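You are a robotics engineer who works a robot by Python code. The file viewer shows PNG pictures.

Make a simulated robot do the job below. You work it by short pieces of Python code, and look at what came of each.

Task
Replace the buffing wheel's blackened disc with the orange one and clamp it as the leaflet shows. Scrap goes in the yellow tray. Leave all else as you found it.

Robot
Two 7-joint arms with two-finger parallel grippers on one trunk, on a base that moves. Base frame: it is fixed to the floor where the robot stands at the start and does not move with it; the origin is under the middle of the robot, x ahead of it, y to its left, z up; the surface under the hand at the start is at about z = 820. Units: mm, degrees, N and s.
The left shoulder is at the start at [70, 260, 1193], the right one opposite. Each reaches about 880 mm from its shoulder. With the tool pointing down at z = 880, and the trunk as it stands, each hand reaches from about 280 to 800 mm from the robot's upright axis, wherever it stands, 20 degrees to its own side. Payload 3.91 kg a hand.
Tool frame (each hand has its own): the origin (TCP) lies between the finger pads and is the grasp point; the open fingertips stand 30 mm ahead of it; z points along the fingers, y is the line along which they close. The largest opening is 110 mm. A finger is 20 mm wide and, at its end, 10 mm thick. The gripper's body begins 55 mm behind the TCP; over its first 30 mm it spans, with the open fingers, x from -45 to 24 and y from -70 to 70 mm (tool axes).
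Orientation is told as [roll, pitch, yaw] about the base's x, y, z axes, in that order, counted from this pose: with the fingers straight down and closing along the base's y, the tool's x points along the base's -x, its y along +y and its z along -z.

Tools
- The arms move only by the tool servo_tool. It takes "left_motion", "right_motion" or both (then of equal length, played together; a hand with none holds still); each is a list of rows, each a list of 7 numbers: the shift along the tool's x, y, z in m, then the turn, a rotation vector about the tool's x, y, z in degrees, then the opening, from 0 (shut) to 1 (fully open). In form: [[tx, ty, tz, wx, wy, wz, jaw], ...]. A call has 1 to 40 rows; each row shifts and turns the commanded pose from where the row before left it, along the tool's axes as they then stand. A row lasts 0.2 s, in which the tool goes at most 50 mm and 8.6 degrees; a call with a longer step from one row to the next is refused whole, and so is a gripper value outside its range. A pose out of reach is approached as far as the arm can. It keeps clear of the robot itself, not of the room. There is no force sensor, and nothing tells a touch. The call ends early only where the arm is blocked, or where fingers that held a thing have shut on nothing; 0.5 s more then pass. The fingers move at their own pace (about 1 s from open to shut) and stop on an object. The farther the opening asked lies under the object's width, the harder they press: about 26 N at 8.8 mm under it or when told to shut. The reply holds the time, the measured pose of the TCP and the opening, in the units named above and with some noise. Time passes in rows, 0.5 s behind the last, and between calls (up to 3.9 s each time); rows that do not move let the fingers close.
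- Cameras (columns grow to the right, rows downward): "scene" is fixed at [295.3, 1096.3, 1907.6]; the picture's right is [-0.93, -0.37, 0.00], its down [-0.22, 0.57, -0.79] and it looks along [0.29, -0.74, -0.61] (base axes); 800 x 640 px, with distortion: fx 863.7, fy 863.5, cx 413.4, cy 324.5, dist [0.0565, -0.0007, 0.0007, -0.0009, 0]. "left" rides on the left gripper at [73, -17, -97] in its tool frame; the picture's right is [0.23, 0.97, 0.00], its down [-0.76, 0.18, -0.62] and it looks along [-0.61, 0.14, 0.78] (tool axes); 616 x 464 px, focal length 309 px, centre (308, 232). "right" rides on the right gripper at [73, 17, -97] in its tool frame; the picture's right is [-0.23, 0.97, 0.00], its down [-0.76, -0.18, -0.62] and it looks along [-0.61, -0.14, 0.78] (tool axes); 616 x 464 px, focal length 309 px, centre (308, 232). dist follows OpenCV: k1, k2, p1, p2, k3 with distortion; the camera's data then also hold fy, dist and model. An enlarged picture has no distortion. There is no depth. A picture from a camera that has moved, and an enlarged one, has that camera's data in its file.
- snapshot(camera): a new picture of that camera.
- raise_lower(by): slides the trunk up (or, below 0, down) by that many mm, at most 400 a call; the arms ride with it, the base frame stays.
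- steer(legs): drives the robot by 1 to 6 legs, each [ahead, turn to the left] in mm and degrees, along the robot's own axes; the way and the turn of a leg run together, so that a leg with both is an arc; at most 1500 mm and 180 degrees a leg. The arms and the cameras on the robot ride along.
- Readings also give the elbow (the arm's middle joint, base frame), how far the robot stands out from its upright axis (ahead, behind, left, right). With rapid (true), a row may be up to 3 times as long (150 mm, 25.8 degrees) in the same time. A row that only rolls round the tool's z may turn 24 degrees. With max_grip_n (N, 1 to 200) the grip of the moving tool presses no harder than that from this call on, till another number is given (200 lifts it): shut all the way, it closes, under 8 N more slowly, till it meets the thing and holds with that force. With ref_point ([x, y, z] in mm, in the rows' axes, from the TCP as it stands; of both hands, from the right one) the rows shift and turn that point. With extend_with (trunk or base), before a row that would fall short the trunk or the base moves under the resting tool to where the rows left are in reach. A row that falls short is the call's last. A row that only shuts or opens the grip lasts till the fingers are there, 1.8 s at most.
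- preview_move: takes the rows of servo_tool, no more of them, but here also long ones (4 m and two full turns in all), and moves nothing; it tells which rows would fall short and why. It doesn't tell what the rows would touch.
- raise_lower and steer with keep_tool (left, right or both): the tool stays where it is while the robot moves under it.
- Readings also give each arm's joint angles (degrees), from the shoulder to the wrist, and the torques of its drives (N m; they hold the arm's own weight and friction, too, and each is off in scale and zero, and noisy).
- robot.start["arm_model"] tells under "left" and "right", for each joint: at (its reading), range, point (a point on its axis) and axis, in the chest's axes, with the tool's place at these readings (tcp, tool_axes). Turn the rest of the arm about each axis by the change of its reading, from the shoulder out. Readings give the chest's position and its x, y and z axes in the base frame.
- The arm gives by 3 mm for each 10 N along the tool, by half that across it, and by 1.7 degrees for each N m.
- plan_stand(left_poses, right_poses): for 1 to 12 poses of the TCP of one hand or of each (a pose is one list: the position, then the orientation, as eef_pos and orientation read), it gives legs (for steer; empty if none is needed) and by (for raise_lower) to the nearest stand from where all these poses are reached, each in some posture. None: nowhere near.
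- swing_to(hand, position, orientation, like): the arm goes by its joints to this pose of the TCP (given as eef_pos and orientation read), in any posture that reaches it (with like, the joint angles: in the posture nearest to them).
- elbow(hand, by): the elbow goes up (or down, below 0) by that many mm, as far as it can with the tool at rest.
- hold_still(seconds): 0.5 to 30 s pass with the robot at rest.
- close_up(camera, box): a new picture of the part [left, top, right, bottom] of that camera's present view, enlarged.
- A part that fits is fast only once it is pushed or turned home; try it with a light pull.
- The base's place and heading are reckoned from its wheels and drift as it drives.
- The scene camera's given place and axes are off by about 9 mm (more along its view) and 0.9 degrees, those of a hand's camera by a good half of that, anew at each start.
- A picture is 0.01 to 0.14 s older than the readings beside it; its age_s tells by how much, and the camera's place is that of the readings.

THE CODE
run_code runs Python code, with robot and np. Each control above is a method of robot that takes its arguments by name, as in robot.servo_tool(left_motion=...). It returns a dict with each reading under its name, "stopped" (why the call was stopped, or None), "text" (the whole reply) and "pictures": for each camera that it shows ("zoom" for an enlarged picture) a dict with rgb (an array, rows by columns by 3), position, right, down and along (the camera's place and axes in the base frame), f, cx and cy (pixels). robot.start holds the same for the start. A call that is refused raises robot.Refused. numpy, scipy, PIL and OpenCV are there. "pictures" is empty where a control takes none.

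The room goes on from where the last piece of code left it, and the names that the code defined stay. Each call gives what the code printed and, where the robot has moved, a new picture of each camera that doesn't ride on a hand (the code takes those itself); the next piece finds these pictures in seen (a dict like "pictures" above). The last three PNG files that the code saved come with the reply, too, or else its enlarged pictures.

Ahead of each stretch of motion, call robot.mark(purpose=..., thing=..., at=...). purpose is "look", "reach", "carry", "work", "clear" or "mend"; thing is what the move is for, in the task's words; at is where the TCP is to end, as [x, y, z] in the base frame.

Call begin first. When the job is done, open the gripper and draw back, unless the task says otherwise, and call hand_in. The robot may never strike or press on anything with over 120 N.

Request:
begin()

```text
The code runs in /workdir/runs/start0.
t: 0.0
left_eef_pos: [587.1, 186.5, 1125.4]
left_orientation: [-0.1, -0.1, 0.0]
left_opening: 109.9
left_joint angles: [122.9, 15.4, -114.3, 77.0, -83.7, 33.9, 146.6]
left_joint torques: [23.91, 1.47, 7.89, -1.09, 0.32, -0.16, -0.11]
left_elbow: [390.6, 332.6, 1383.2]
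right_eef_pos: [588.1, -293.6, 1110.3]
right_orientation: [-0.1, -0.1, 0.0]
right_opening: 110.1
right_joint angles: [123.2, 26.5, -119.1, 78.7, -83.6, 31.3, 136.4]
right_joint torques: [20.05, -3.38, 5.6, -3.82, -0.07, 0.04, 0.16]
right_elbow: [371.0, -405.8, 1373.5]
trunk travel left (down, up): [-703.0, 237.0]
robot x, y, heading: [1.3, -0.2, -0.2]
stands out: [643.0, 284.0, 414.0, 488.0]
chest position: [0.7, -0.6, 1193.4]
chest axes: [[1.0, 0.0, -0.0002], [0.0, 1.0, 0.0], [0.0002, 0.0, 1.0]]
at 0 s; pictures: scene
```

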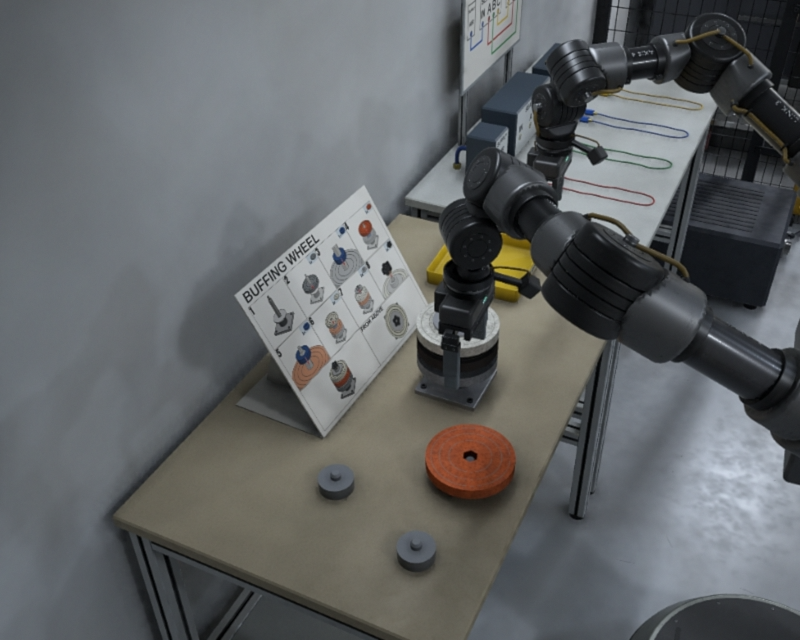

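```python
from PIL import Image
import cv2
def save(p,name):
    Image.fromarray(np.asarray(p['rgb']).astype(np.uint8)).save(name)
r=robot.close_up(camera='scene',box=[225,175,445,445]); print(r['text']); save(r['pictures']['zoom'],'a.png')
L=robot.snapshot(camera='left'); save(L['pictures']['left'],'b.png')
R=robot.snapshot(camera='right'); save(R['pictures']['right'],'c.png')
print(L['text']); print({k:v for k,v in L['pictures']['left'].items() if k!='rgb'})
print(robot.start.keys()); print(robot.start['arm_model'])
```

```text
2.37 times; it has an f, cx and cy of its own
taken
{'position': array([ 513.3,  170.2, 1221.6]), 'right': array([-2.260e-01,  9.741e-01,  4.000e-04]), 'down': array([0.7624, 0.1767, 0.6225]), 'along': array([ 0.6064,  0.141 , -0.7826]), 'f': 308.8, 'cx': 308.0, 'cy': 232.0, 'age_s': 0.051}
dict_keys(['stopped', 'text', 't', 'left_eef_pos', 'left_orientation', 'left_opening', 'left_joint angles', 'left_joint torques', 'left_elbow', 'right_eef_pos', 'right_orientation', 'right_opening', 'right_joint angles', 'right_joint torques', 'right_elbow', 'trunk travel left (down, up)', 'robot x, y, heading', 'stands out', 'chest position', 'chest axes', 'pictures', 'arm_model'])
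{'left': {'at': [122.85, 15.4, -114.35, 76.98, -83.65, 33.91, 146.62], 'range': [[-66.0, 170.0], [-23.0, 147.0], [-147.0, 147.0], [2.0, 144.0], [-84.0, 84.0], [-115.0, 115.0], [-172.0, 172.0]], 'point': [[69.7, 187.8, 0.1], [69.7, 260.2, 0.1], [161.7, 290.4, 59.5], [389.4, 333.5, 191.4], [549.8, 162.9, 187.4], [585.9, 186.7, 123.1], [585.9, 186.7, 68.1]], 'axis': [[0.0, -1.0, 0.0], [-0.5426, 0.0, 0.84], [-0.8098, -0.2656, -0.5231], [0.4024, 0.3974, -0.8247], [-0.6928, -0.4566, -0.5581], [-0.5502, 0.835, -0.0002], [-0.0003, 0.0001, 1.0]], 'slides': [False, False, False, False, False, False, False], 'tcp': [586.0, 186.7, -66.9], 'tool_axes': [[-1.0, 0.0, -0.0003], [0.0, 1.0, -0.0001], [0.0003, -0.0001, -1.0]]}, 'right': {'at': [123.22, 26.48, -119.15, 78.75, -83.65, 31.26, 136.36], 'range': [[-66.0, 170.0], [-23.0, 147.0], [-147.0, 147.0], [2.0, 144.0], [-84.0, 84.0], [-115.0, 115.0], [-172.0, 172.0]], 'point': [[69.7, -187.7, 0.1], [69.7, -260.1, 0.1], [154.7, -310.7, 55.8], [371.4, -404.6, 179.7], [559.4, -265.1, 173.8], [588.6, -292.9, 107.6], [588.6, -292.9, 52.6]], 'axis': [[0.0, -1.0, 0.0], [0.548, 0.0, -0.8365], [0.7487, -0.4459, 0.4905], [-0.2969, 0.436, 0.8496], [0.6187, -0.5899, 0.5189], [0.6901, 0.7237, 0.0], [0.0, 0.0, -1.0]], 'slides': [False, False, False, False, False, False, False], 'tcp': [588.6, -292.9, -82.4], 'tool_axes': [[-1.0, 0.0, 0.0], [0.0, 1.0, 0.0], [0.0, 0.0, -1.0]]}}
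at 0 s; pictures: a.png, b.png, c.png
```

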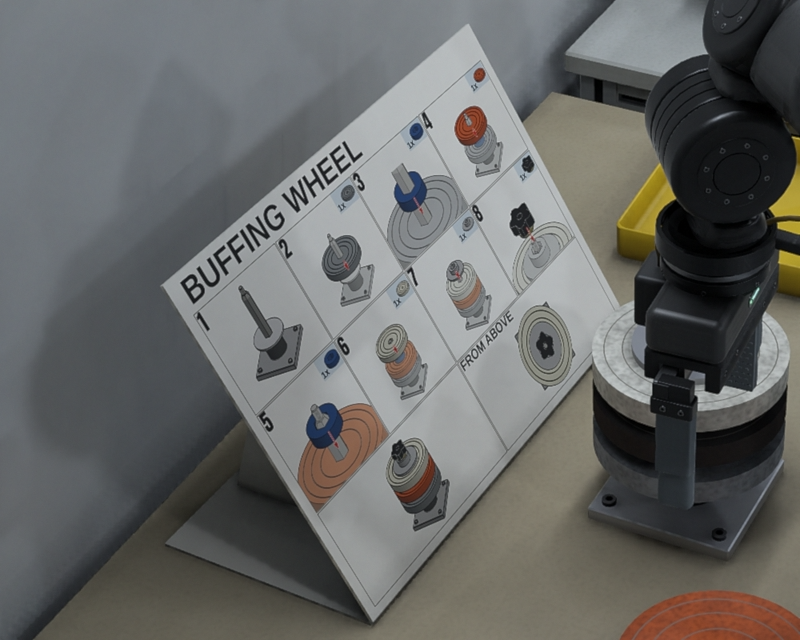

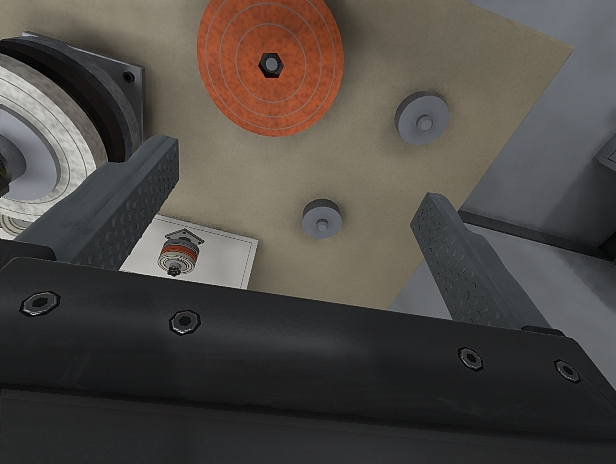

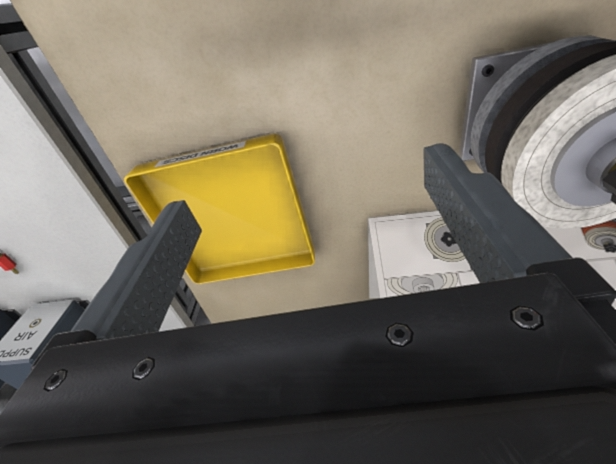

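```python
r=robot.close_up(camera='scene',box=[235,240,365,344]); save(r['pictures']['zoom'],'a.png')
r=robot.close_up(camera='scene',box=[305,185,435,289]); save(r['pictures']['zoom'],'b.png')
r=robot.close_up(camera='scene',box=[270,310,400,414]); save(r['pictures']['zoom'],'c.png')
```

```text
at 0 s; pictures: a.png, b.png, c.png
```

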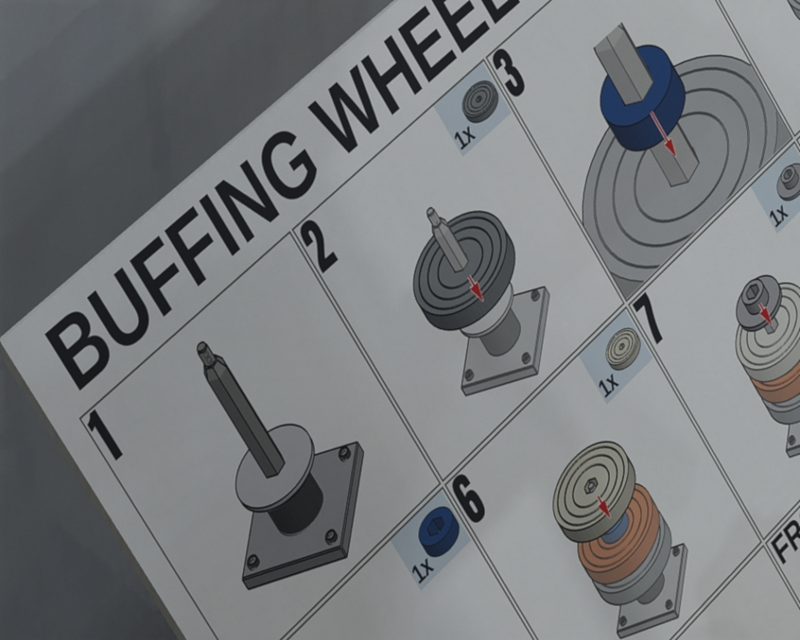

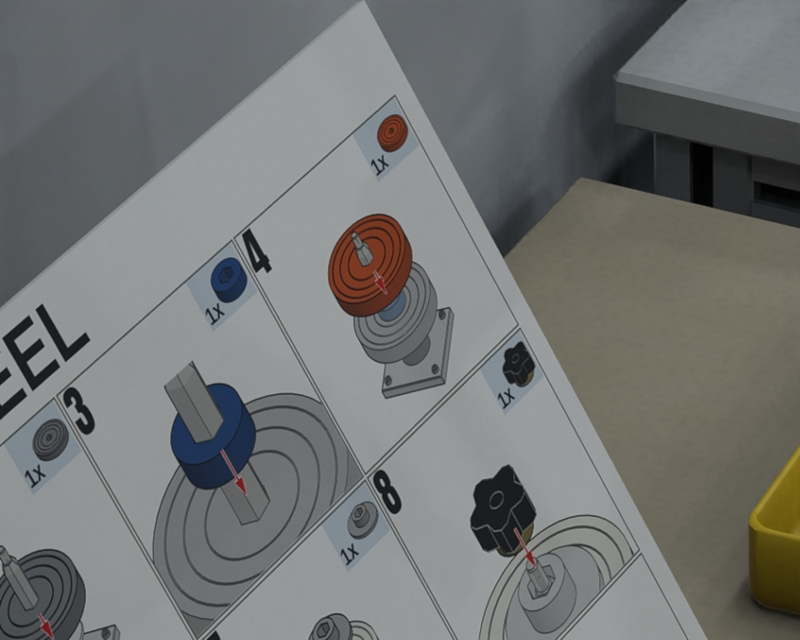

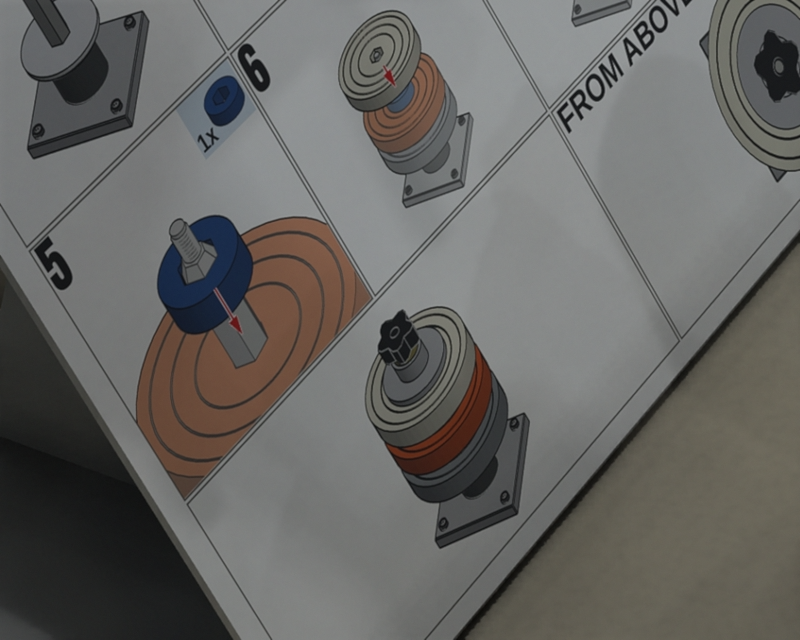

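```python
r=robot.close_up(camera='scene',box=[320,250,450,354]); save(r['pictures']['zoom'],'a.png')
r=robot.close_up(camera='scene',box=[380,290,540,418]); save(r['pictures']['zoom'],'b.png')
r=robot.close_up(camera='scene',box=[300,400,540,592]); save(r['pictures']['zoom'],'c.png')
```

```text
at 0 s; pictures: a.png, b.png, c.png
```

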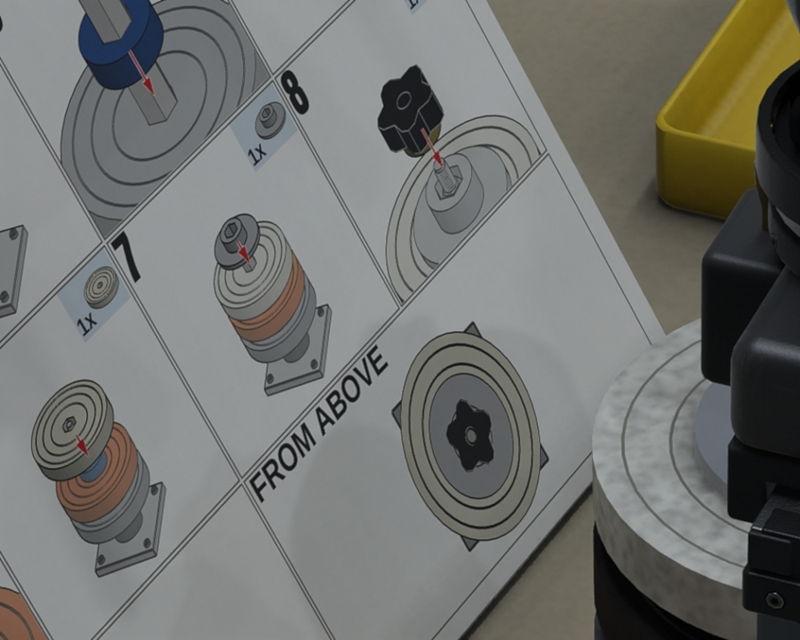

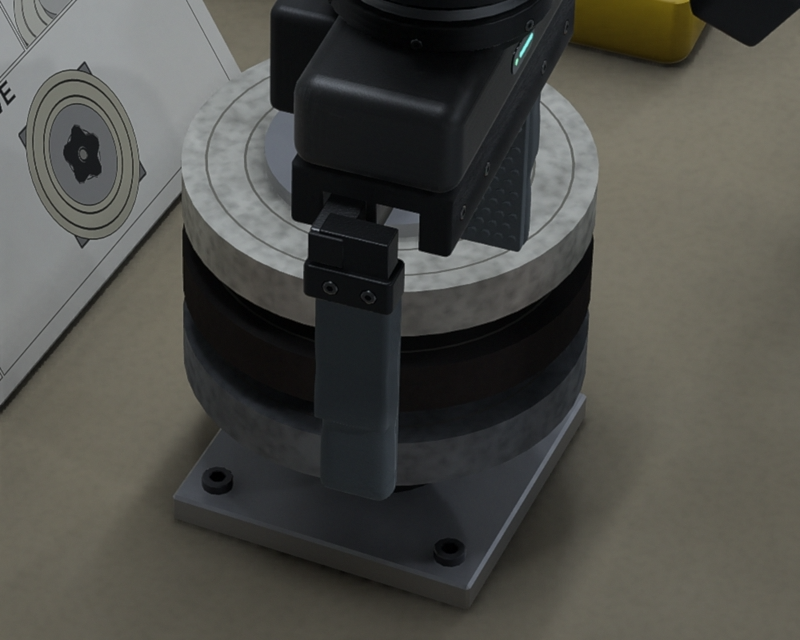

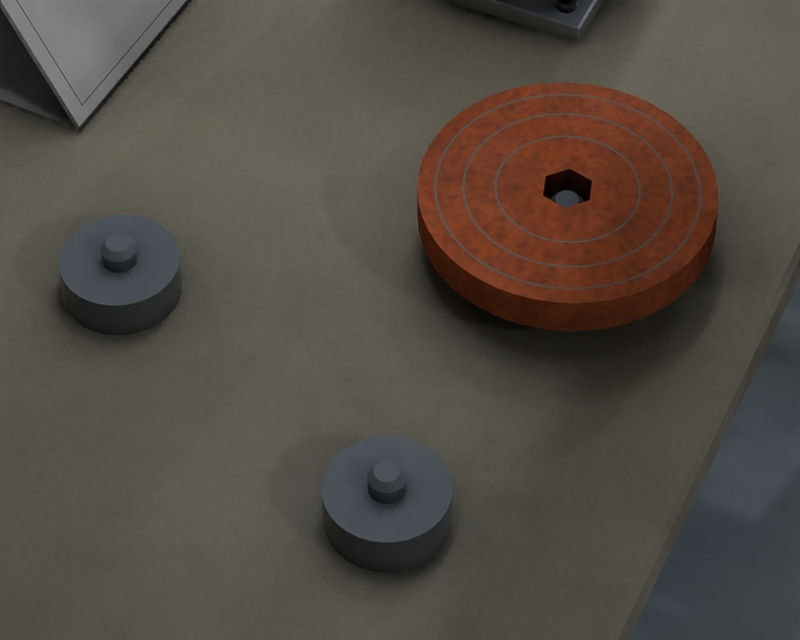

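```python
S=robot.snapshot(camera='scene')['pictures']['scene']
print({k:v for k,v in S.items() if k!='rgb'})
def ray(p,u,v):
    if 'dist' in p and p.get('dist') is not None:
        K=np.array([[p['f'],0,p['cx']],[0,p.get('fy',p['f']),p['cy']],[0,0,1]])
        x,y=cv2.undistortPoints(np.array([[[u,v]]],float),K,np.array(p['dist'],float))[0,0]
    else:
        x,y=(u-p['cx'])/p['f'],(v-p['cy'])/p['f']
    d=x*np.array(p['right'])+y*np.array(p['down'])+np.array(p['along'])
    return np.array(p['position'],float),d/np.linalg.norm(d)
def onz(p,u,v,z):
    o,d=ray(p,u,v); return o+d*(z-o[2])/d[2]
def proj(p,P):
    P=np.atleast_2d(np.array(P,float))-np.array(p['position'])
    c=np.stack([P@np.array(p['right']),P@np.array(p['down']),P@np.array(p['along'])],1)
    if 'dist' in p and p.get('dist') is not None:
        K=np.array([[p['f'],0,p['cx']],[0,p.get('fy',p['f']),p['cy']],[0,0,1]])
        return cv2.projectPoints(c,np.zeros(3),np.zeros(3),K,np.array(p['dist'],float))[0][:,0]
    return np.stack([p['cx']+p['f']*c[:,0]/c[:,2],p['cy']+p['f']*c[:,1]/c[:,2]],1)
def tri(obs):
    A=np.zeros((3,3));b=np.zeros(3);rs=[]
    for p,u,v in obs:
        o,d=ray(p,u,v);M=np.eye(3)-np.outer(d,d);A+=M;b+=M@o;rs.append((o,M))
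    X=np.linalg.solve(A,b)
    return X,[round(float(np.linalg.norm(M@(X-o))),1) for o,M in rs]
def zoom(cam,box,name=None):
    p=robot.close_up(camera=cam,box=[float(b) for b in box])['pictures']['zoom']
    if name: save(p,name)
    return p
L0=L['pictures']['left'];R0=R['pictures']['right']
Lz1=zoom('left',[0,20,200,220],'a.png')
Lz2=zoom('left',[180,0,380,150],'b.png')
Rz1=zoom('right',[416,20,616,250],'c.png')
print(Lz1['rgb'].shape,Lz2['rgb'].shape,Rz1['rgb'].shape)
print('pegA',tri([(S,335.8,474),(L0,323,228)]))
print('pegB',tri([(S,416,541.8),(L0,426,123)]))
print('peg orange',tri([(S,470,460),(L0,271,64)]))
print('table corner',tri([(S,114,517),(L0,574,49)]))
```

```text
{'position': array([ 295.3, 1096.3, 1907.6]), 'right': array([-0.9307, -0.3658,  0.    ]), 'down': array([-0.2228,  0.5669, -0.7931]), 'along': array([ 0.2901, -0.7381, -0.6091]), 'f': 863.7, 'cx': 413.4, 'cy': 324.5, 'fy': 863.5, 'dist': array([ 0.0565, -0.0007,  0.0007, -0.0009,  0.    ]), 'model': 'radial', 'age_s': 0.084}
(464, 616, 3) (464, 616, 3) (464, 616, 3)
pegA (array([764.13384136, 252.23179975, 874.94182622]), [4.9, 4.9])
pegB (array([597.15618043, 328.11479996, 869.22229265]), [4.2, 4.2])
peg orange (array([574.97823237, 147.57834921, 874.80063889]), [5.9, 5.9])
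table corner (array([ 692.63271027,  483.47210865, 1015.65976079]), [226.5, 226.5])
at 0 s; pictures: a.png, b.png, c.png
```

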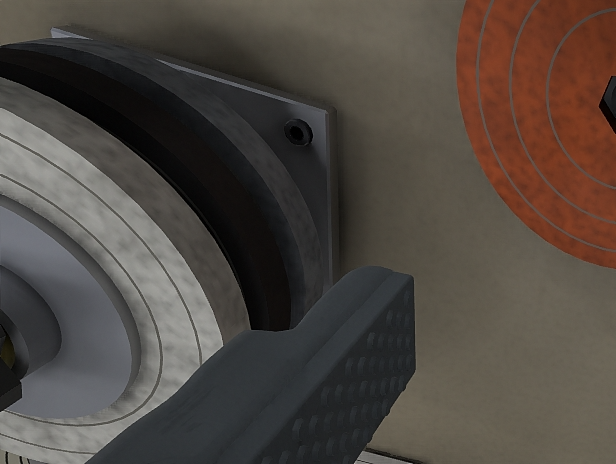

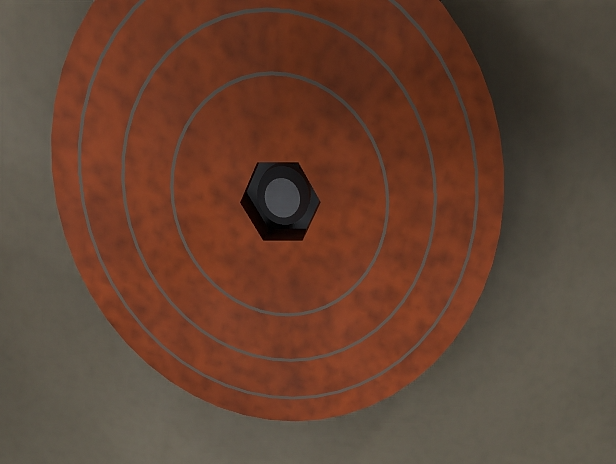

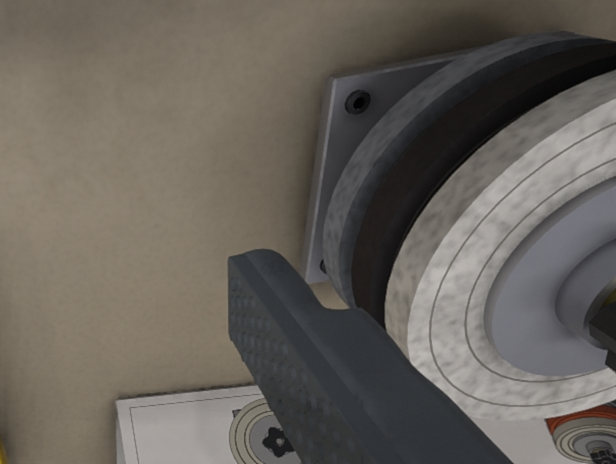

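```python
from PIL import ImageDraw
def tiles(cam,pts,name,half=14,T=280,cols=4):
    """6x zoom around every point, tile shows +-half original px; returns nothing, draws ticks in original px"""
    W,H=(800,640) if cam=='scene' else (616,464)
    base=robot.snapshot(camera=cam)['pictures'][cam]
    rows=(len(pts)+cols-1)//cols
    im=Image.new('RGB',(cols*T,rows*T))
    for i,(n,(u,v)) in enumerate(pts.items()):
        w,h=W/6,H/6
        l=min(max(u-w/2,0),W-w);t=min(max(v-h/2,0),H-h)
        z=zoom(cam,[l,t,l+w,t+h])
        g=(np.arange(T)-T/2)*2*half/T
        U,V=np.meshgrid(u+g,v+g)
        if cam=='scene':
            K=np.array([[base['f'],0,base['cx']],[0,base['fy'],base['cy']],[0,0,1]])
            xy=cv2.undistortPoints(np.stack([U,V],-1).reshape(-1,1,2),K,base['dist']).reshape(T,T,2)
        else: xy=np.stack([(U-base['cx'])/base['f'],(V-base['cy'])/base['f']],-1)
        mx=(z['cx']+z['f']*xy[...,0]).astype(np.float32);my=(z['cy']+z['f']*xy[...,1]).astype(np.float32)
        a=cv2.remap(np.asarray(z['rgb']).astype(np.uint8),mx,my,cv2.INTER_CUBIC).astype(float)
        lo,hi=np.percentile(a,[0.5,99.8]);a=np.clip((a-lo)/(hi-lo),0,1)**0.8*255
        tI=Image.fromarray(a.astype(np.uint8));d=ImageDraw.Draw(tI)
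        c=T//2
        for s in (-1,1):
            d.line([c+s*4,c,c+s*12,c],fill=(0,255,0));d.line([c,c+s*4,c,c+s*12],fill=(0,255,0))
        d.text((3,3),f"{n} {u:.1f},{v:.1f}",fill=(255,255,0));d.rectangle([0,0,T-1,T-1],outline=(255,255,255))
        im.paste(tI,((i%cols)*T,(i//cols)*T))
    im.save(name);return base
z=zoom('scene',[300,400,540,592]);print({k:v for k,v in z.items() if k!='rgb'})
z=zoom('left',[180,0,380,150]);print({k:v for k,v in z.items() if k!='rgb'})
for n,(u,v) in dict(tc1=(114,517),tc2=(400,214),fe1=(467,640),fe2=(604,342),tray1=(427,283),tray2=(516,301),plate1=(415,394),plate2=(473,411),plate3=(497,373),lf1=(324,438)).items():
    print(n,onz(S,u,v,825).round(0))
```

```text
{'position': array([ 295.3, 1096.3, 1907.6]), 'right': array([-0.9307, -0.3658,  0.    ]), 'down': array([-0.2228,  0.5669, -0.7931]), 'along': array([ 0.2901, -0.7381, -0.6091]), 'f': 2883.3, 'cx': 377.8, 'cy': -249.8, 'age_s': 0.084}
{'position': array([ 513.3,  170.2, 1221.6]), 'right': array([-2.260e-01,  9.741e-01,  4.000e-04]), 'down': array([0.7624, 0.1767, 0.6225]), 'along': array([ 0.6064,  0.141 , -0.7826]), 'f': 951.2, 'cx': 394.2, 'cy': 714.6, 'age_s': 0.051}
tc1 [1069.  423.  825.]
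tc2 [1005. -620.  825.]
fe1 [479. 426. 825.]
fe2 [ 435. -302.  825.]
tray1 [ 838. -366.  825.]
tray2 [ 637. -372.  825.]
plate1 [730. -19. 825.]
plate2 [615. -15. 825.]
plate3 [ 606. -132.  825.]
lf1 [837. 146. 825.]
at 0 s; pictures: 015_zoom.png, 016_zoom.png
```

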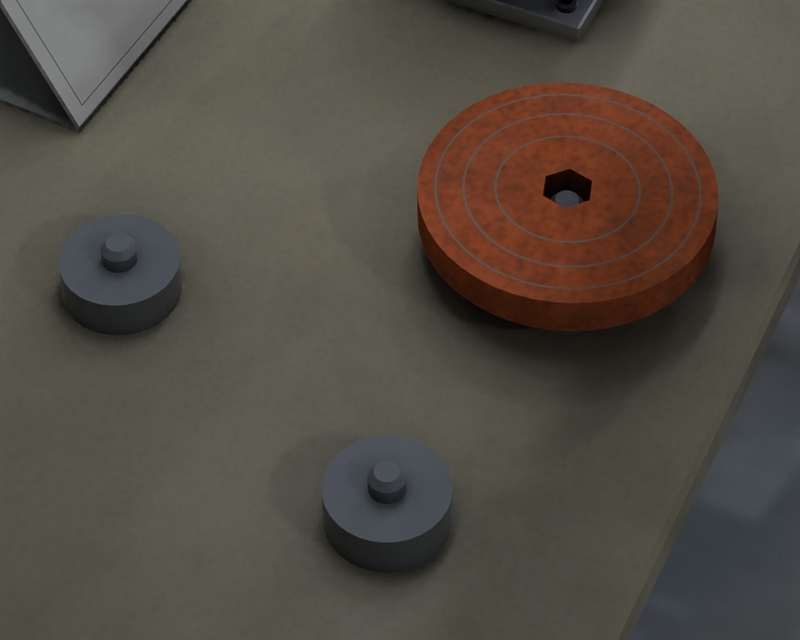

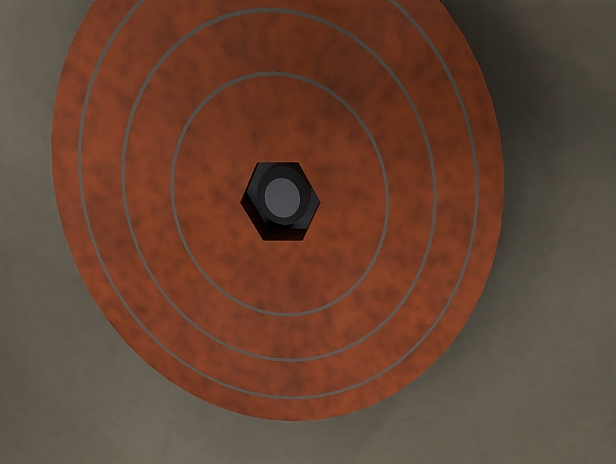

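```python
sp=dict(pegA=(335.8,474),pegB=(416,542.5),boltFL=(470,400),boltBL=(423.5,386),plFL=(474,407.5),plBL=(415,389.5),plFR=(497,369),lfL=(324,438),lfLin=(325.5,431),hexO=(470.4,456.3),fingL=(451,387),fingL2=(480,338),knobpic=(396.5,321),tray1=(427,275),tray2=(516,295),rfing=(548,205))
tiles('scene',sp,'a.png',half=12)
lp=dict(pegA=(323,228),pegB=(426,123),boltFL=(129,77),plFL=(142,67),plFR=(22,32),lfL=(258,239),lfLin=(251,242),hexO=(271,65),tip1=(170,140),tip2=(435,195),tcFL=(574,49),knob=(12,180))
tiles('left',lp,'b.png',half=16)
rp=dict(boltFR=(489,70),plFR=(475,58),plBR=(464,160),lfR=(369,218),knobpic=(447,239),tip1=(195,205),tip2=(430,148),knob=(604,175),tray1=(315,262),tray2=(280,138),tray3=(125,178),tray4=(192,281))
tiles('right',rp,'c.png',half=16);
```

```text
at 0 s; pictures: a.png, b.png, c.png
```

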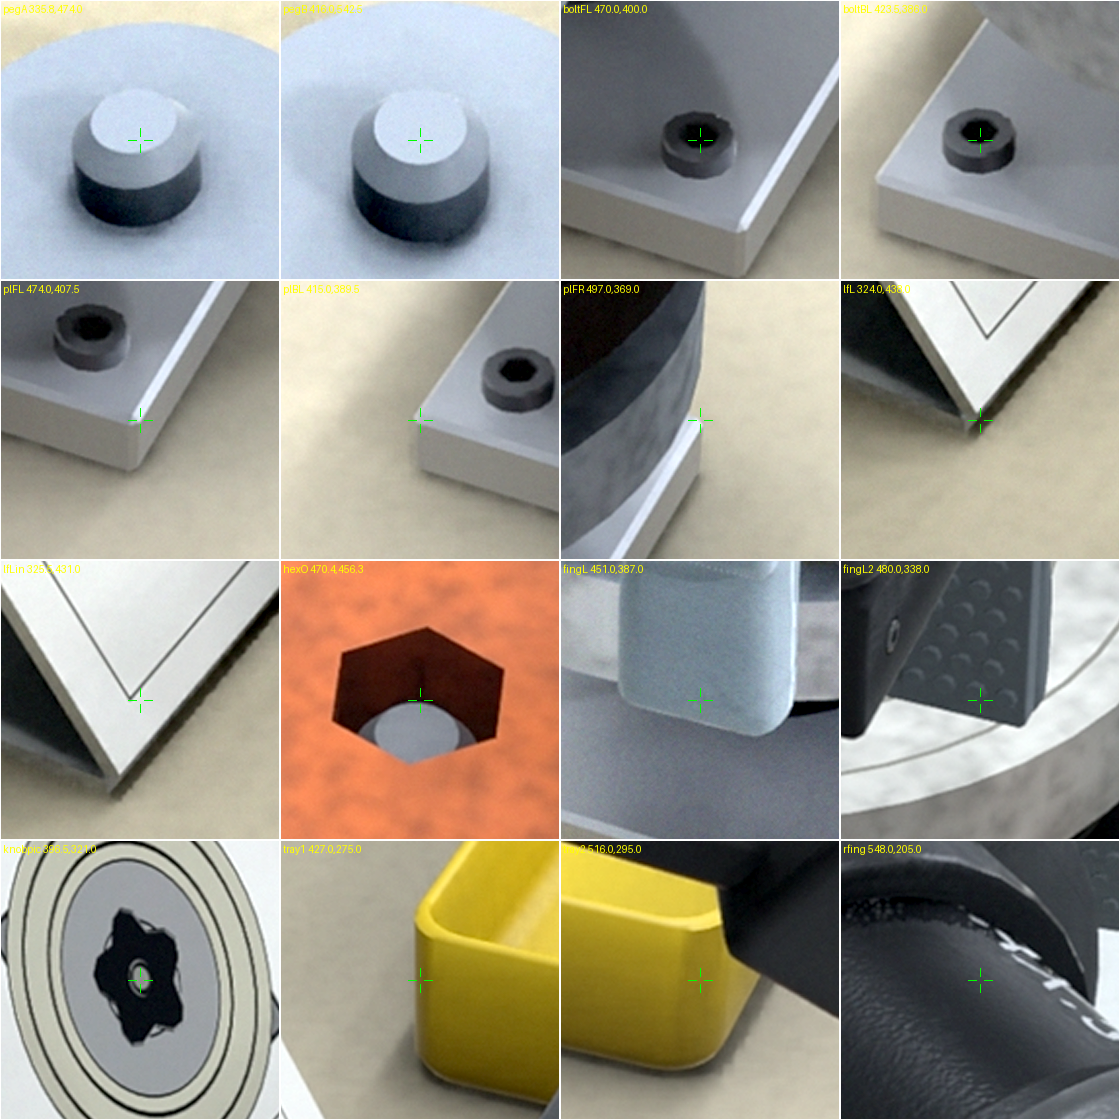

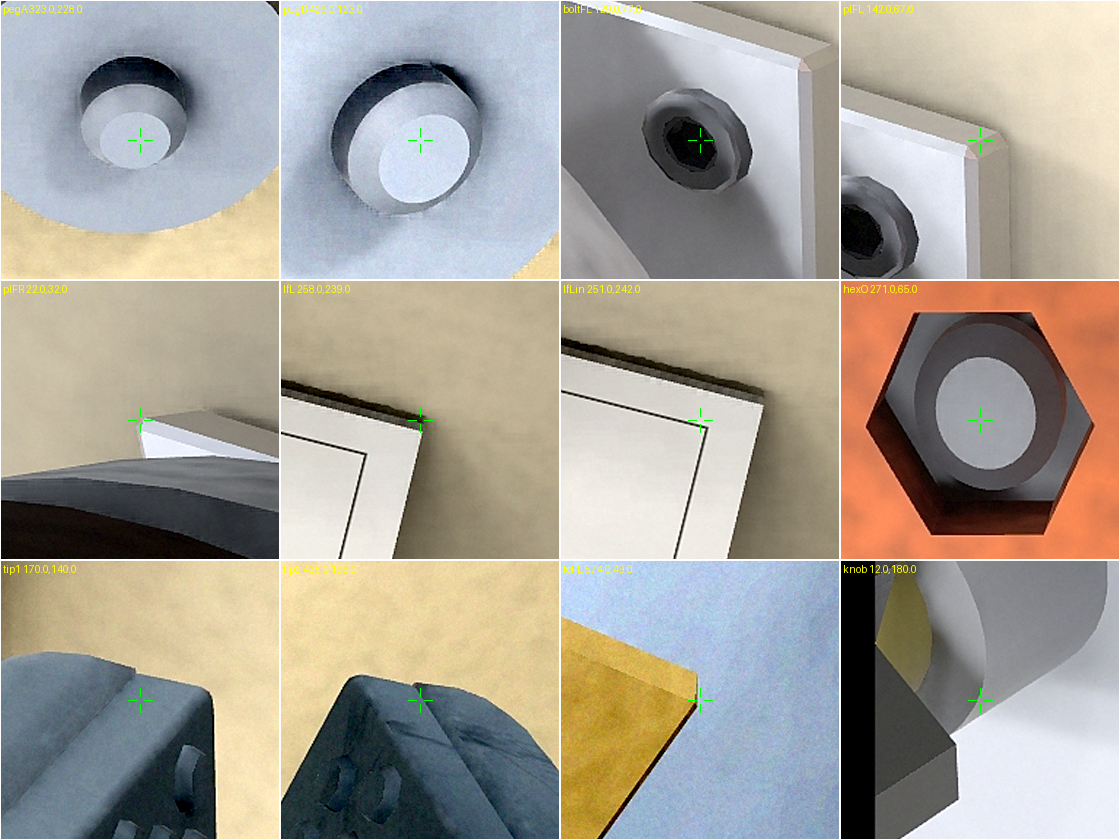

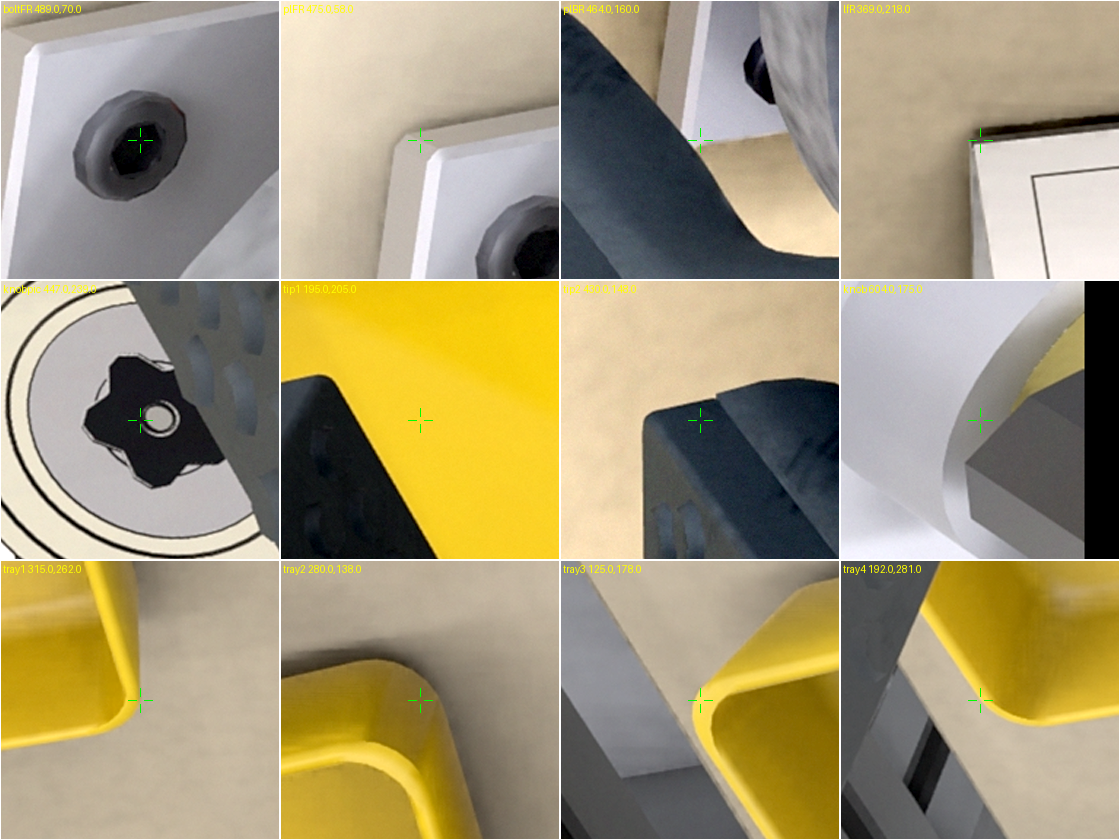

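```python
from scipy.spatial.transform import Rotation as Rot
from scipy.optimize import least_squares
R_T0=np.diag([-1.,1,-1])
def Rof(rpy): return Rot.from_euler('xyz',rpy,degrees=True).as_matrix()@R_T0
def rpy_of(Rm): return Rot.from_matrix(Rm@R_T0).as_euler('xyz',degrees=True)
CAL={c:np.zeros(6) for c in('scene','left','right')}
def corr(p,cam,c=None):
    c=CAL[cam] if c is None else c
    Rc=np.stack([p['right'],p['down'],p['along']],1)
    u,_,vt=np.linalg.svd(Rc);Rc=u@vt
    q=dict(p);q['position']=np.array(p['position'])+Rc@c[:3]
    R2=Rc@Rot.from_rotvec(np.radians(c[3:])).as_matrix()
    q['right'],q['down'],q['along']=R2.T
    return q
st=robot.start
def toolpt(rd,h,v): return np.array(rd[h+'_eef_pos'])+Rof(rd[h+'_orientation'])@np.array(v,float)
CAMT={'left':np.array([73,-17,-97.]),'right':np.array([73,17,-97.])}
for h,p in(('left',L0),('right',R0)):
    Rm=Rof(st[h+'_orientation']);print(h,Rm.T@(p['position']-st[h+'_eef_pos']),(Rm.T@np.stack([p['right'],p['down'],p['along']],1)).T.round(4))
OBS=[]
def add(cam,p,d,s=0.3):
    q={k:v for k,v in p.items() if k!='rgb'}
    for n,uv in d.items(): OBS.append((cam,q,n,np.array(uv,float),s))
add('scene',S,dict(pegA=(335.2,472.29),pegB=(416,541.3),boltFL=(469.83,399.49),boltBL=(423.41,385.31),plFL=(473.3,407.35),plFLb=(473.5,411.8),plBL=(415.1,389.2),plFR=(496.7,368.7),lfLin=(324.64,430.83),hexO=(470.25,455.9),pegO=(470.06,459.5),knobpic=(396.54,320.75)),0.2)
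add('left',L0,dict(pegA=(322.43,228),pegB=(426.46,125.17),boltFL=(127.86,77.46),plFL=(140.3,68.95),plFLb=(144.4,66.2),plFR=(22.2,32.9),lfLin=(251.8,242.9),hexO=(271.06,65.4),pegO=(271.57,64.2)))
add('right',R0,dict(boltFR=(488.66,71.03),plFR=(477.3,60.3),plFRb=(472.9,57.8),plBR=(463.3,160.3),knobpic=(449.06,238.8)))
FIX={}
FIX['Lt1']=toolpt(st,'left',[10,-55,30]);FIX['Lt2']=toolpt(st,'left',[10,55,30])
FIX['Rt1']=toolpt(st,'right',[10,-55,30]);FIX['Rt2']=toolpt(st,'right',[10,55,30])
add('left',L0,dict(Lt1=(178.1,138.6),Lt2=(427.2,191.9)),2)
add('right',R0,dict(Rt1=(184.7,199.7),Rt2=(423.7,147.1)),2)
add('scene',S,dict(Lt1=(484,340.3)),0.8)
SAMEZ=[['pegA','pegB','pegO'],['boltFL','boltBL','boltFR'],['plFL','plBL','plFR','plBR'],['plFLb','plFRb']]
PT={}
def extra(P):
    a=P['plFR']-P['plFL'];b=P['plBL']-P['plFL'];a2=P['boltFR']-P['boltFL'];b2=P['boltBL']-P['boltFL']
    r=[np.linalg.norm(a)-np.linalg.norm(b),a@b/110,np.linalg.norm(a2)-np.linalg.norm(b2),a2@b2/90,*(P['plBR']-P['plFR']-b)[:2],*((P['boltFR']+P['boltBL'])/2-(P['plFR']+P['plBL'])/2)[:2]]
    return list(np.array(r)/0.4)
def BA(verbose=True):
    names=sorted({o[2] for o in OBS}-set(FIX))
    for n in names:
        if n not in PT:
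            os_=[o for o in OBS if o[2]==n]
            PT[n]=tri([(corr(o[1],o[0]),*o[3]) for o in os_])[0] if len(os_)>1 else onz(corr(os_[0][1],os_[0][0]),*os_[0][3],835)
    cams=['scene','left','right']
    def un(x): return {c:x[6*i:6*i+6] for i,c in enumerate(cams)},{**FIX,**{n:x[18+3*i:21+3*i] for i,n in enumerate(names)}}
    def res(x):
        C,P=un(x);r=[];cache={}
        for cam,p,n,uv,s in OBS:
            if id(p) not in cache: cache[id(p)]=corr(p,cam,C[cam])
            r+=list((proj(cache[id(p)],P[n])[0]-uv)/s)
        r+=list(C['scene']/[6,6,12,.6,.6,.6])+list(C['left']/[3,3,5,.35,.35,.35])+list(C['right']/[3,3,5,.35,.35,.35])
        for g in SAMEZ: r+=[(P[n][2]-P[g[0]][2])/0.3 for n in g[1:]]
        return np.array(r+extra(P))
    x0=np.concatenate([CAL[c] for c in cams]+[PT[n] for n in names])
    sol=least_squares(res,x0,loss='soft_l1',f_scale=2)
    C,P=un(sol.x);CAL.update(C);PT.update({n:P[n] for n in names})
    sd=np.sqrt(np.diag(np.linalg.pinv(sol.jac.T@sol.jac)))
    if verbose:
        for i,c in enumerate(cams): print(c,CAL[c].round(2),sd[6*i:6*i+6].round(2))
        for i,n in enumerate(names): print(n,PT[n].round(1),sd[18+3*i:21+3*i].round(1))
        r=res(sol.x);print('cost',sol.cost,[(o[0],o[2],(r[2*i:2*i+2]).round(1).tolist()) for i,o in enumerate(OBS) if np.abs(r[2*i:2*i+2]).max()>1.5])
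np.set_printoptions(suppress=True,precision=2,linewidth=160)
BA()
```

```text
left [ 73.63198701 -16.46810031 -96.30006314] [[ 0.226   0.9741 -0.0025]
 [-0.7635  0.1756 -0.6215]
 [-0.605   0.1424  0.7834]]
right [ 72.32762567  17.82748809 -98.85765137] [[-2.271e-01  9.738e-01 -4.000e-04]
 [-7.629e-01 -1.782e-01 -6.215e-01]
 [-6.053e-01 -1.408e-01  7.834e-01]]
scene [ -1.79   2.64 -13.12  -0.28  -0.59   0.4 ] [3.85 4.19 6.52 0.16 0.16 0.19]
left [0.01 2.09 6.95 0.6  0.19 0.2 ] [0.79 0.89 1.12 0.21 0.2  0.17]
right [ 1.69 -3.5   3.45 -0.01 -0.19  0.72] [1.03 0.99 1.28 0.26 0.29 0.28]
boltBL [731.8 -12.7 836. ] [1.5 1.2 2.1]
boltFL [638.4  -6.5 836. ] [1.2 1.1 2.1]
boltFR [ 632.2 -100.   836. ] [1.3 1.3 2.1]
hexO [585.5 149.9 862.2] [1.  0.9 2. ]
knobpic [ 839.8 -143.5  864.3] [2.1 1.4 2.2]
lfLin [852.9 157.2 832. ] [2.  1.4 2.3]
pegA [782.7 256.2 853.7] [1.8 1.4 1.9]
pegB [608.2 337.4 853.7] [1.3 1.5 1.9]
pegO [585.8 149.8 853.6] [1.  0.9 1.9]
plBL [744.3  -1.4 831.8] [1.5 1.1 2.1]
plBR [ 736.7 -118.3  831.9] [1.6 1.4 2.1]
plFL [627.3   6.1 831.8] [1.2 1.  2.1]
plFLb [626.6   6.1 820.6] [1.2 1.2 2.4]
plFR [ 619.6 -111.   831.8] [1.3 1.3 2.1]
plFRb [ 618.9 -111.2  820.6] [1.4 1.5 2.4]
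cost 9.943571752663608 []
at 0 s; pictures: none, as the robot has not moved
```

```python
Zs=corr(zoom('scene',[300,400,540,592]),'scene')
for uv in[(418,195),(717,195),(567,83),(570,302)]:
    P=onz(Zs,*uv,862.2);print('orange r',np.linalg.norm(P[:2]-PT['hexO'][:2]))
def zcyl(p,u,v,c,r):
    o,d=ray(p,u,v);o2=o[:2]-c[:2];a=d[:2]@d[:2];b=2*o2@d[:2];cc=o2@o2-r*r;D=b*b-4*a*cc
    if D<0: return None
    return [round(float((o+d*t)[2]),1) for t in((-b-np.sqrt(D))/2/a,(-b+np.sqrt(D))/2/a)]
print('orange bottom',zcyl(Zs,570,331,PT['hexO'],75))
for uv in[(323,490),(452,490),(387,438),(387,542)]:
    print([round(np.linalg.norm(onz(Zs,*uv,z)[:2]-PT['pegB'][:2]),1) for z in(840,842,844)])
print('peg bottom',zcyl(Zs,387,571,PT['pegB'],30))
C=(PT['plFR']+PT['plBL'])/2;print(C)
Zw=corr(zoom('scene',[380,290,540,418]),'scene')
for n,uv in dict(wt=(430,291),wb=(430,334),bt=(430,351),bb=(430,410),gt=(430,441),gb=(430,485)).items(): print(n,zcyl(Zw,*uv,C,75))
def enh(p,name,g=0.6):
    a=np.asarray(p['rgb']).astype(float);a=(a/np.percentile(a,99.5)).clip(0,1)**g*255;Image.fromarray(a.astype(np.uint8)).save(name)
Zw2=corr(zoom('scene',[400,305,533,411]),'scene');enh(Zw2,'a.png',0.45)
Zr=corr(zoom('right',[456,20,616,140]),'right');enh(Zr,'b.png',0.5)
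Zl=corr(zoom('left',[0,30,160,150]),'left');enh(Zl,'c.png',0.5)
Sc=corr(S,'scene');Lc=corr(L0,'left');Rc=corr(R0,'right')
print('table corner',onz(Lc,573.7,49.2,820),'edge',onz(Sc,465,636,820),onz(Sc,602,342,820),onz(Sc,114,516,820),onz(Sc,400,214,820))
for uv in[(313,262),(276,145),(125,178),(195,283)]: print('tray',[onz(Rc,*uv,z).round(0) for z in(850,855)])
print(tri([(Sc,427,270),(Rc,313,264)]))
```

```text
orange r 74.4160560761273
orange r 73.93920657684231
orange r 74.32127316074997
orange r 73.99122386734243
orange bottom [842.6, 669.7]
[np.float64(29.2), np.float64(29.1), np.float64(29.1)]
[np.float64(29.7), np.float64(29.7), np.float64(29.8)]
[np.float64(29.7), np.float64(28.1), np.float64(26.5)]
[np.float64(28.5), np.float64(30.0), np.float64(31.5)]
peg bottom [820.9, 739.3]
[681.96 -56.2  831.8 ]
wt [967.4, 847.3]
wb [948.0, 825.7]
bt [940.2, 817.0]
bb [912.9, 786.6]
gt [898.3, 770.3]
gb [877.3, 746.9]
table corner [501.14 475.22 820.  ] edge [494.5  439.09 820.  ] [ 451.55 -278.09  820.  ] [1088.78  438.39  820.  ] [1021.08 -599.49  820.  ]
tray [array([ 851., -347.,  850.]), array([ 846., -346.,  855.])]
tray [array([ 651., -345.,  850.]), array([ 649., -344.,  855.])]
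tray [array([ 647., -546.,  850.]), array([ 645., -543.,  855.])]
tray [array([ 850., -551.,  850.]), array([ 846., -547.,  855.])]
(array([ 852.49, -347.02,  853.52]), [0.5, 0.5])
at 0 s; pictures: a.png, b.png, c.png
```

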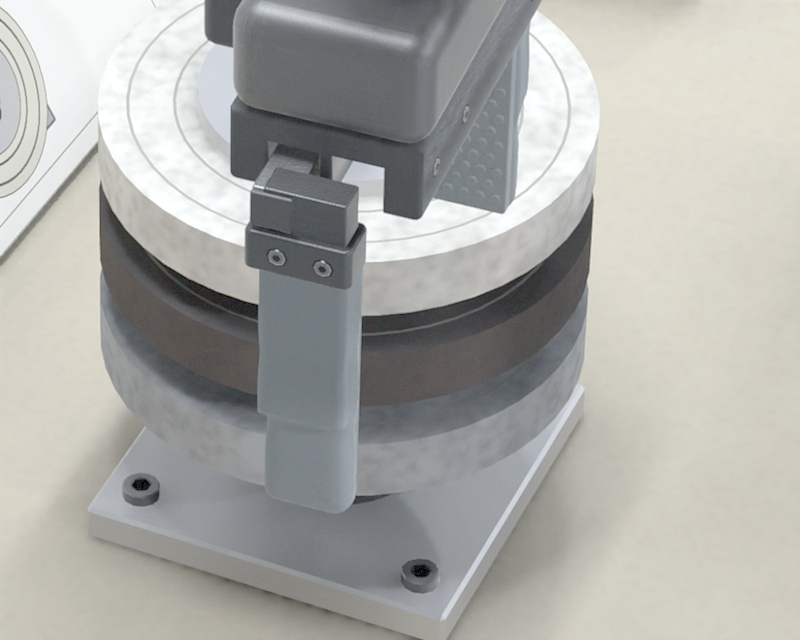

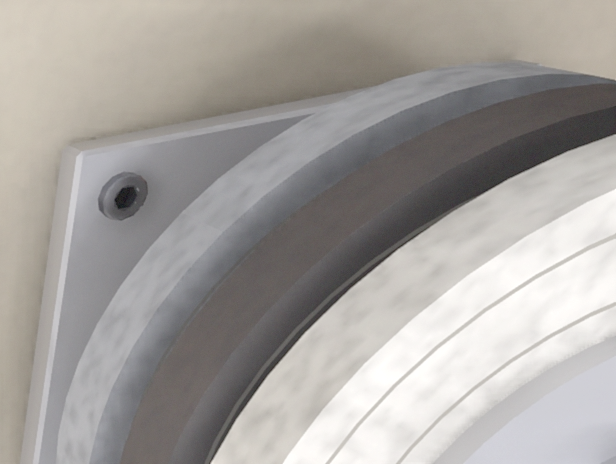

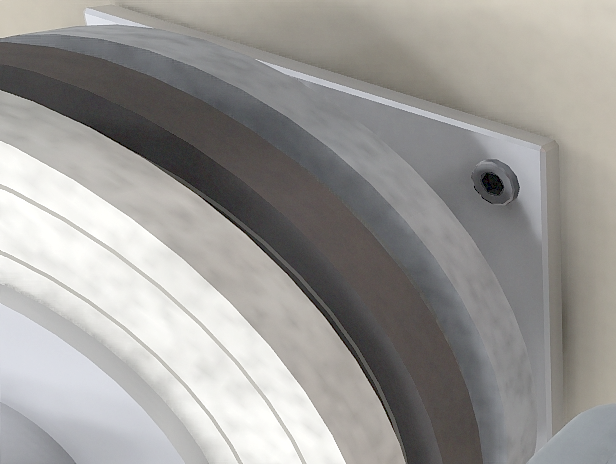

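```python
for n,uv in dict(wt=(400,262),wb=(400,314),bt=(400,353),bb=(400,404),gt=(400,441),gb=(400,491)).items(): print('S',n,zcyl(Zw2,*uv,C,74.2)[0])
for n,uv in dict(gb=(400,80),gt=(400,103),bb=(400,139),bt=(400,181),wb=(400,243),wt=(400,328)).items(): print('R',n,zcyl(Zr,*uv,C,74.2)[0])
for n,uv in dict(gb=(200,40),gt=(200,62),bb=(200,94),bt=(200,129),wb=(200,194),wt=(200,272)).items(): print('L',n,zcyl(Zl,*uv,C,74.2)[0])
def circ(c,r,z,n=120):
    t=np.linspace(0,2*np.pi,n);return np.stack([c[0]+r*np.cos(t),c[1]+r*np.sin(t),0*t+z],1)
def overlay(p,curves,name,g=0.6,dots=True):
    a=np.asarray(p['rgb']).astype(float);a=(a/np.percentile(a,99.5)).clip(0,1)**g*255
    im=Image.fromarray(a.astype(np.uint8));d=ImageDraw.Draw(im)
    cols=[(255,0,0),(0,255,0),(0,128,255),(255,0,255),(255,255,0),(0,255,255)]
    for i,cv in enumerate(curves):
        uv=proj(p,cv)
        if dots:
            for u,v in uv: d.ellipse([u-1,v-1,u+1,v+1],fill=cols[i%6])
        else: d.line([tuple(x) for x in uv],fill=cols[i%6])
    im.save(name)
cur=[circ(C,74.2,967),circ(C,74.2,947),circ(C,44,972),circ(C,19,972),circ(C,19,997)]
Zr2=corr(zoom('right',[476,100,616,240]),'right');Zl2=corr(zoom('left',[0,80,140,220]),'left')
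overlay(Zw2,cur,'a.png');overlay(Zr2,cur,'b.png');overlay(Zl2,cur,'c.png')
```

```text
S wt 966.2
S wb 946.7
S bt 931.9
S bb 912.2
S gt 897.7
S gb 877.8
R gb 878.1
R gt 892.2
R bb 909.6
R bt 925.7
R wb 944.9
R wt 965.8
L gb 877.1
L gt 892.0
L bb 908.7
L bt 923.3
L wb 945.0
L wt 965.4
at 0 s; pictures: a.png, b.png, c.png
```

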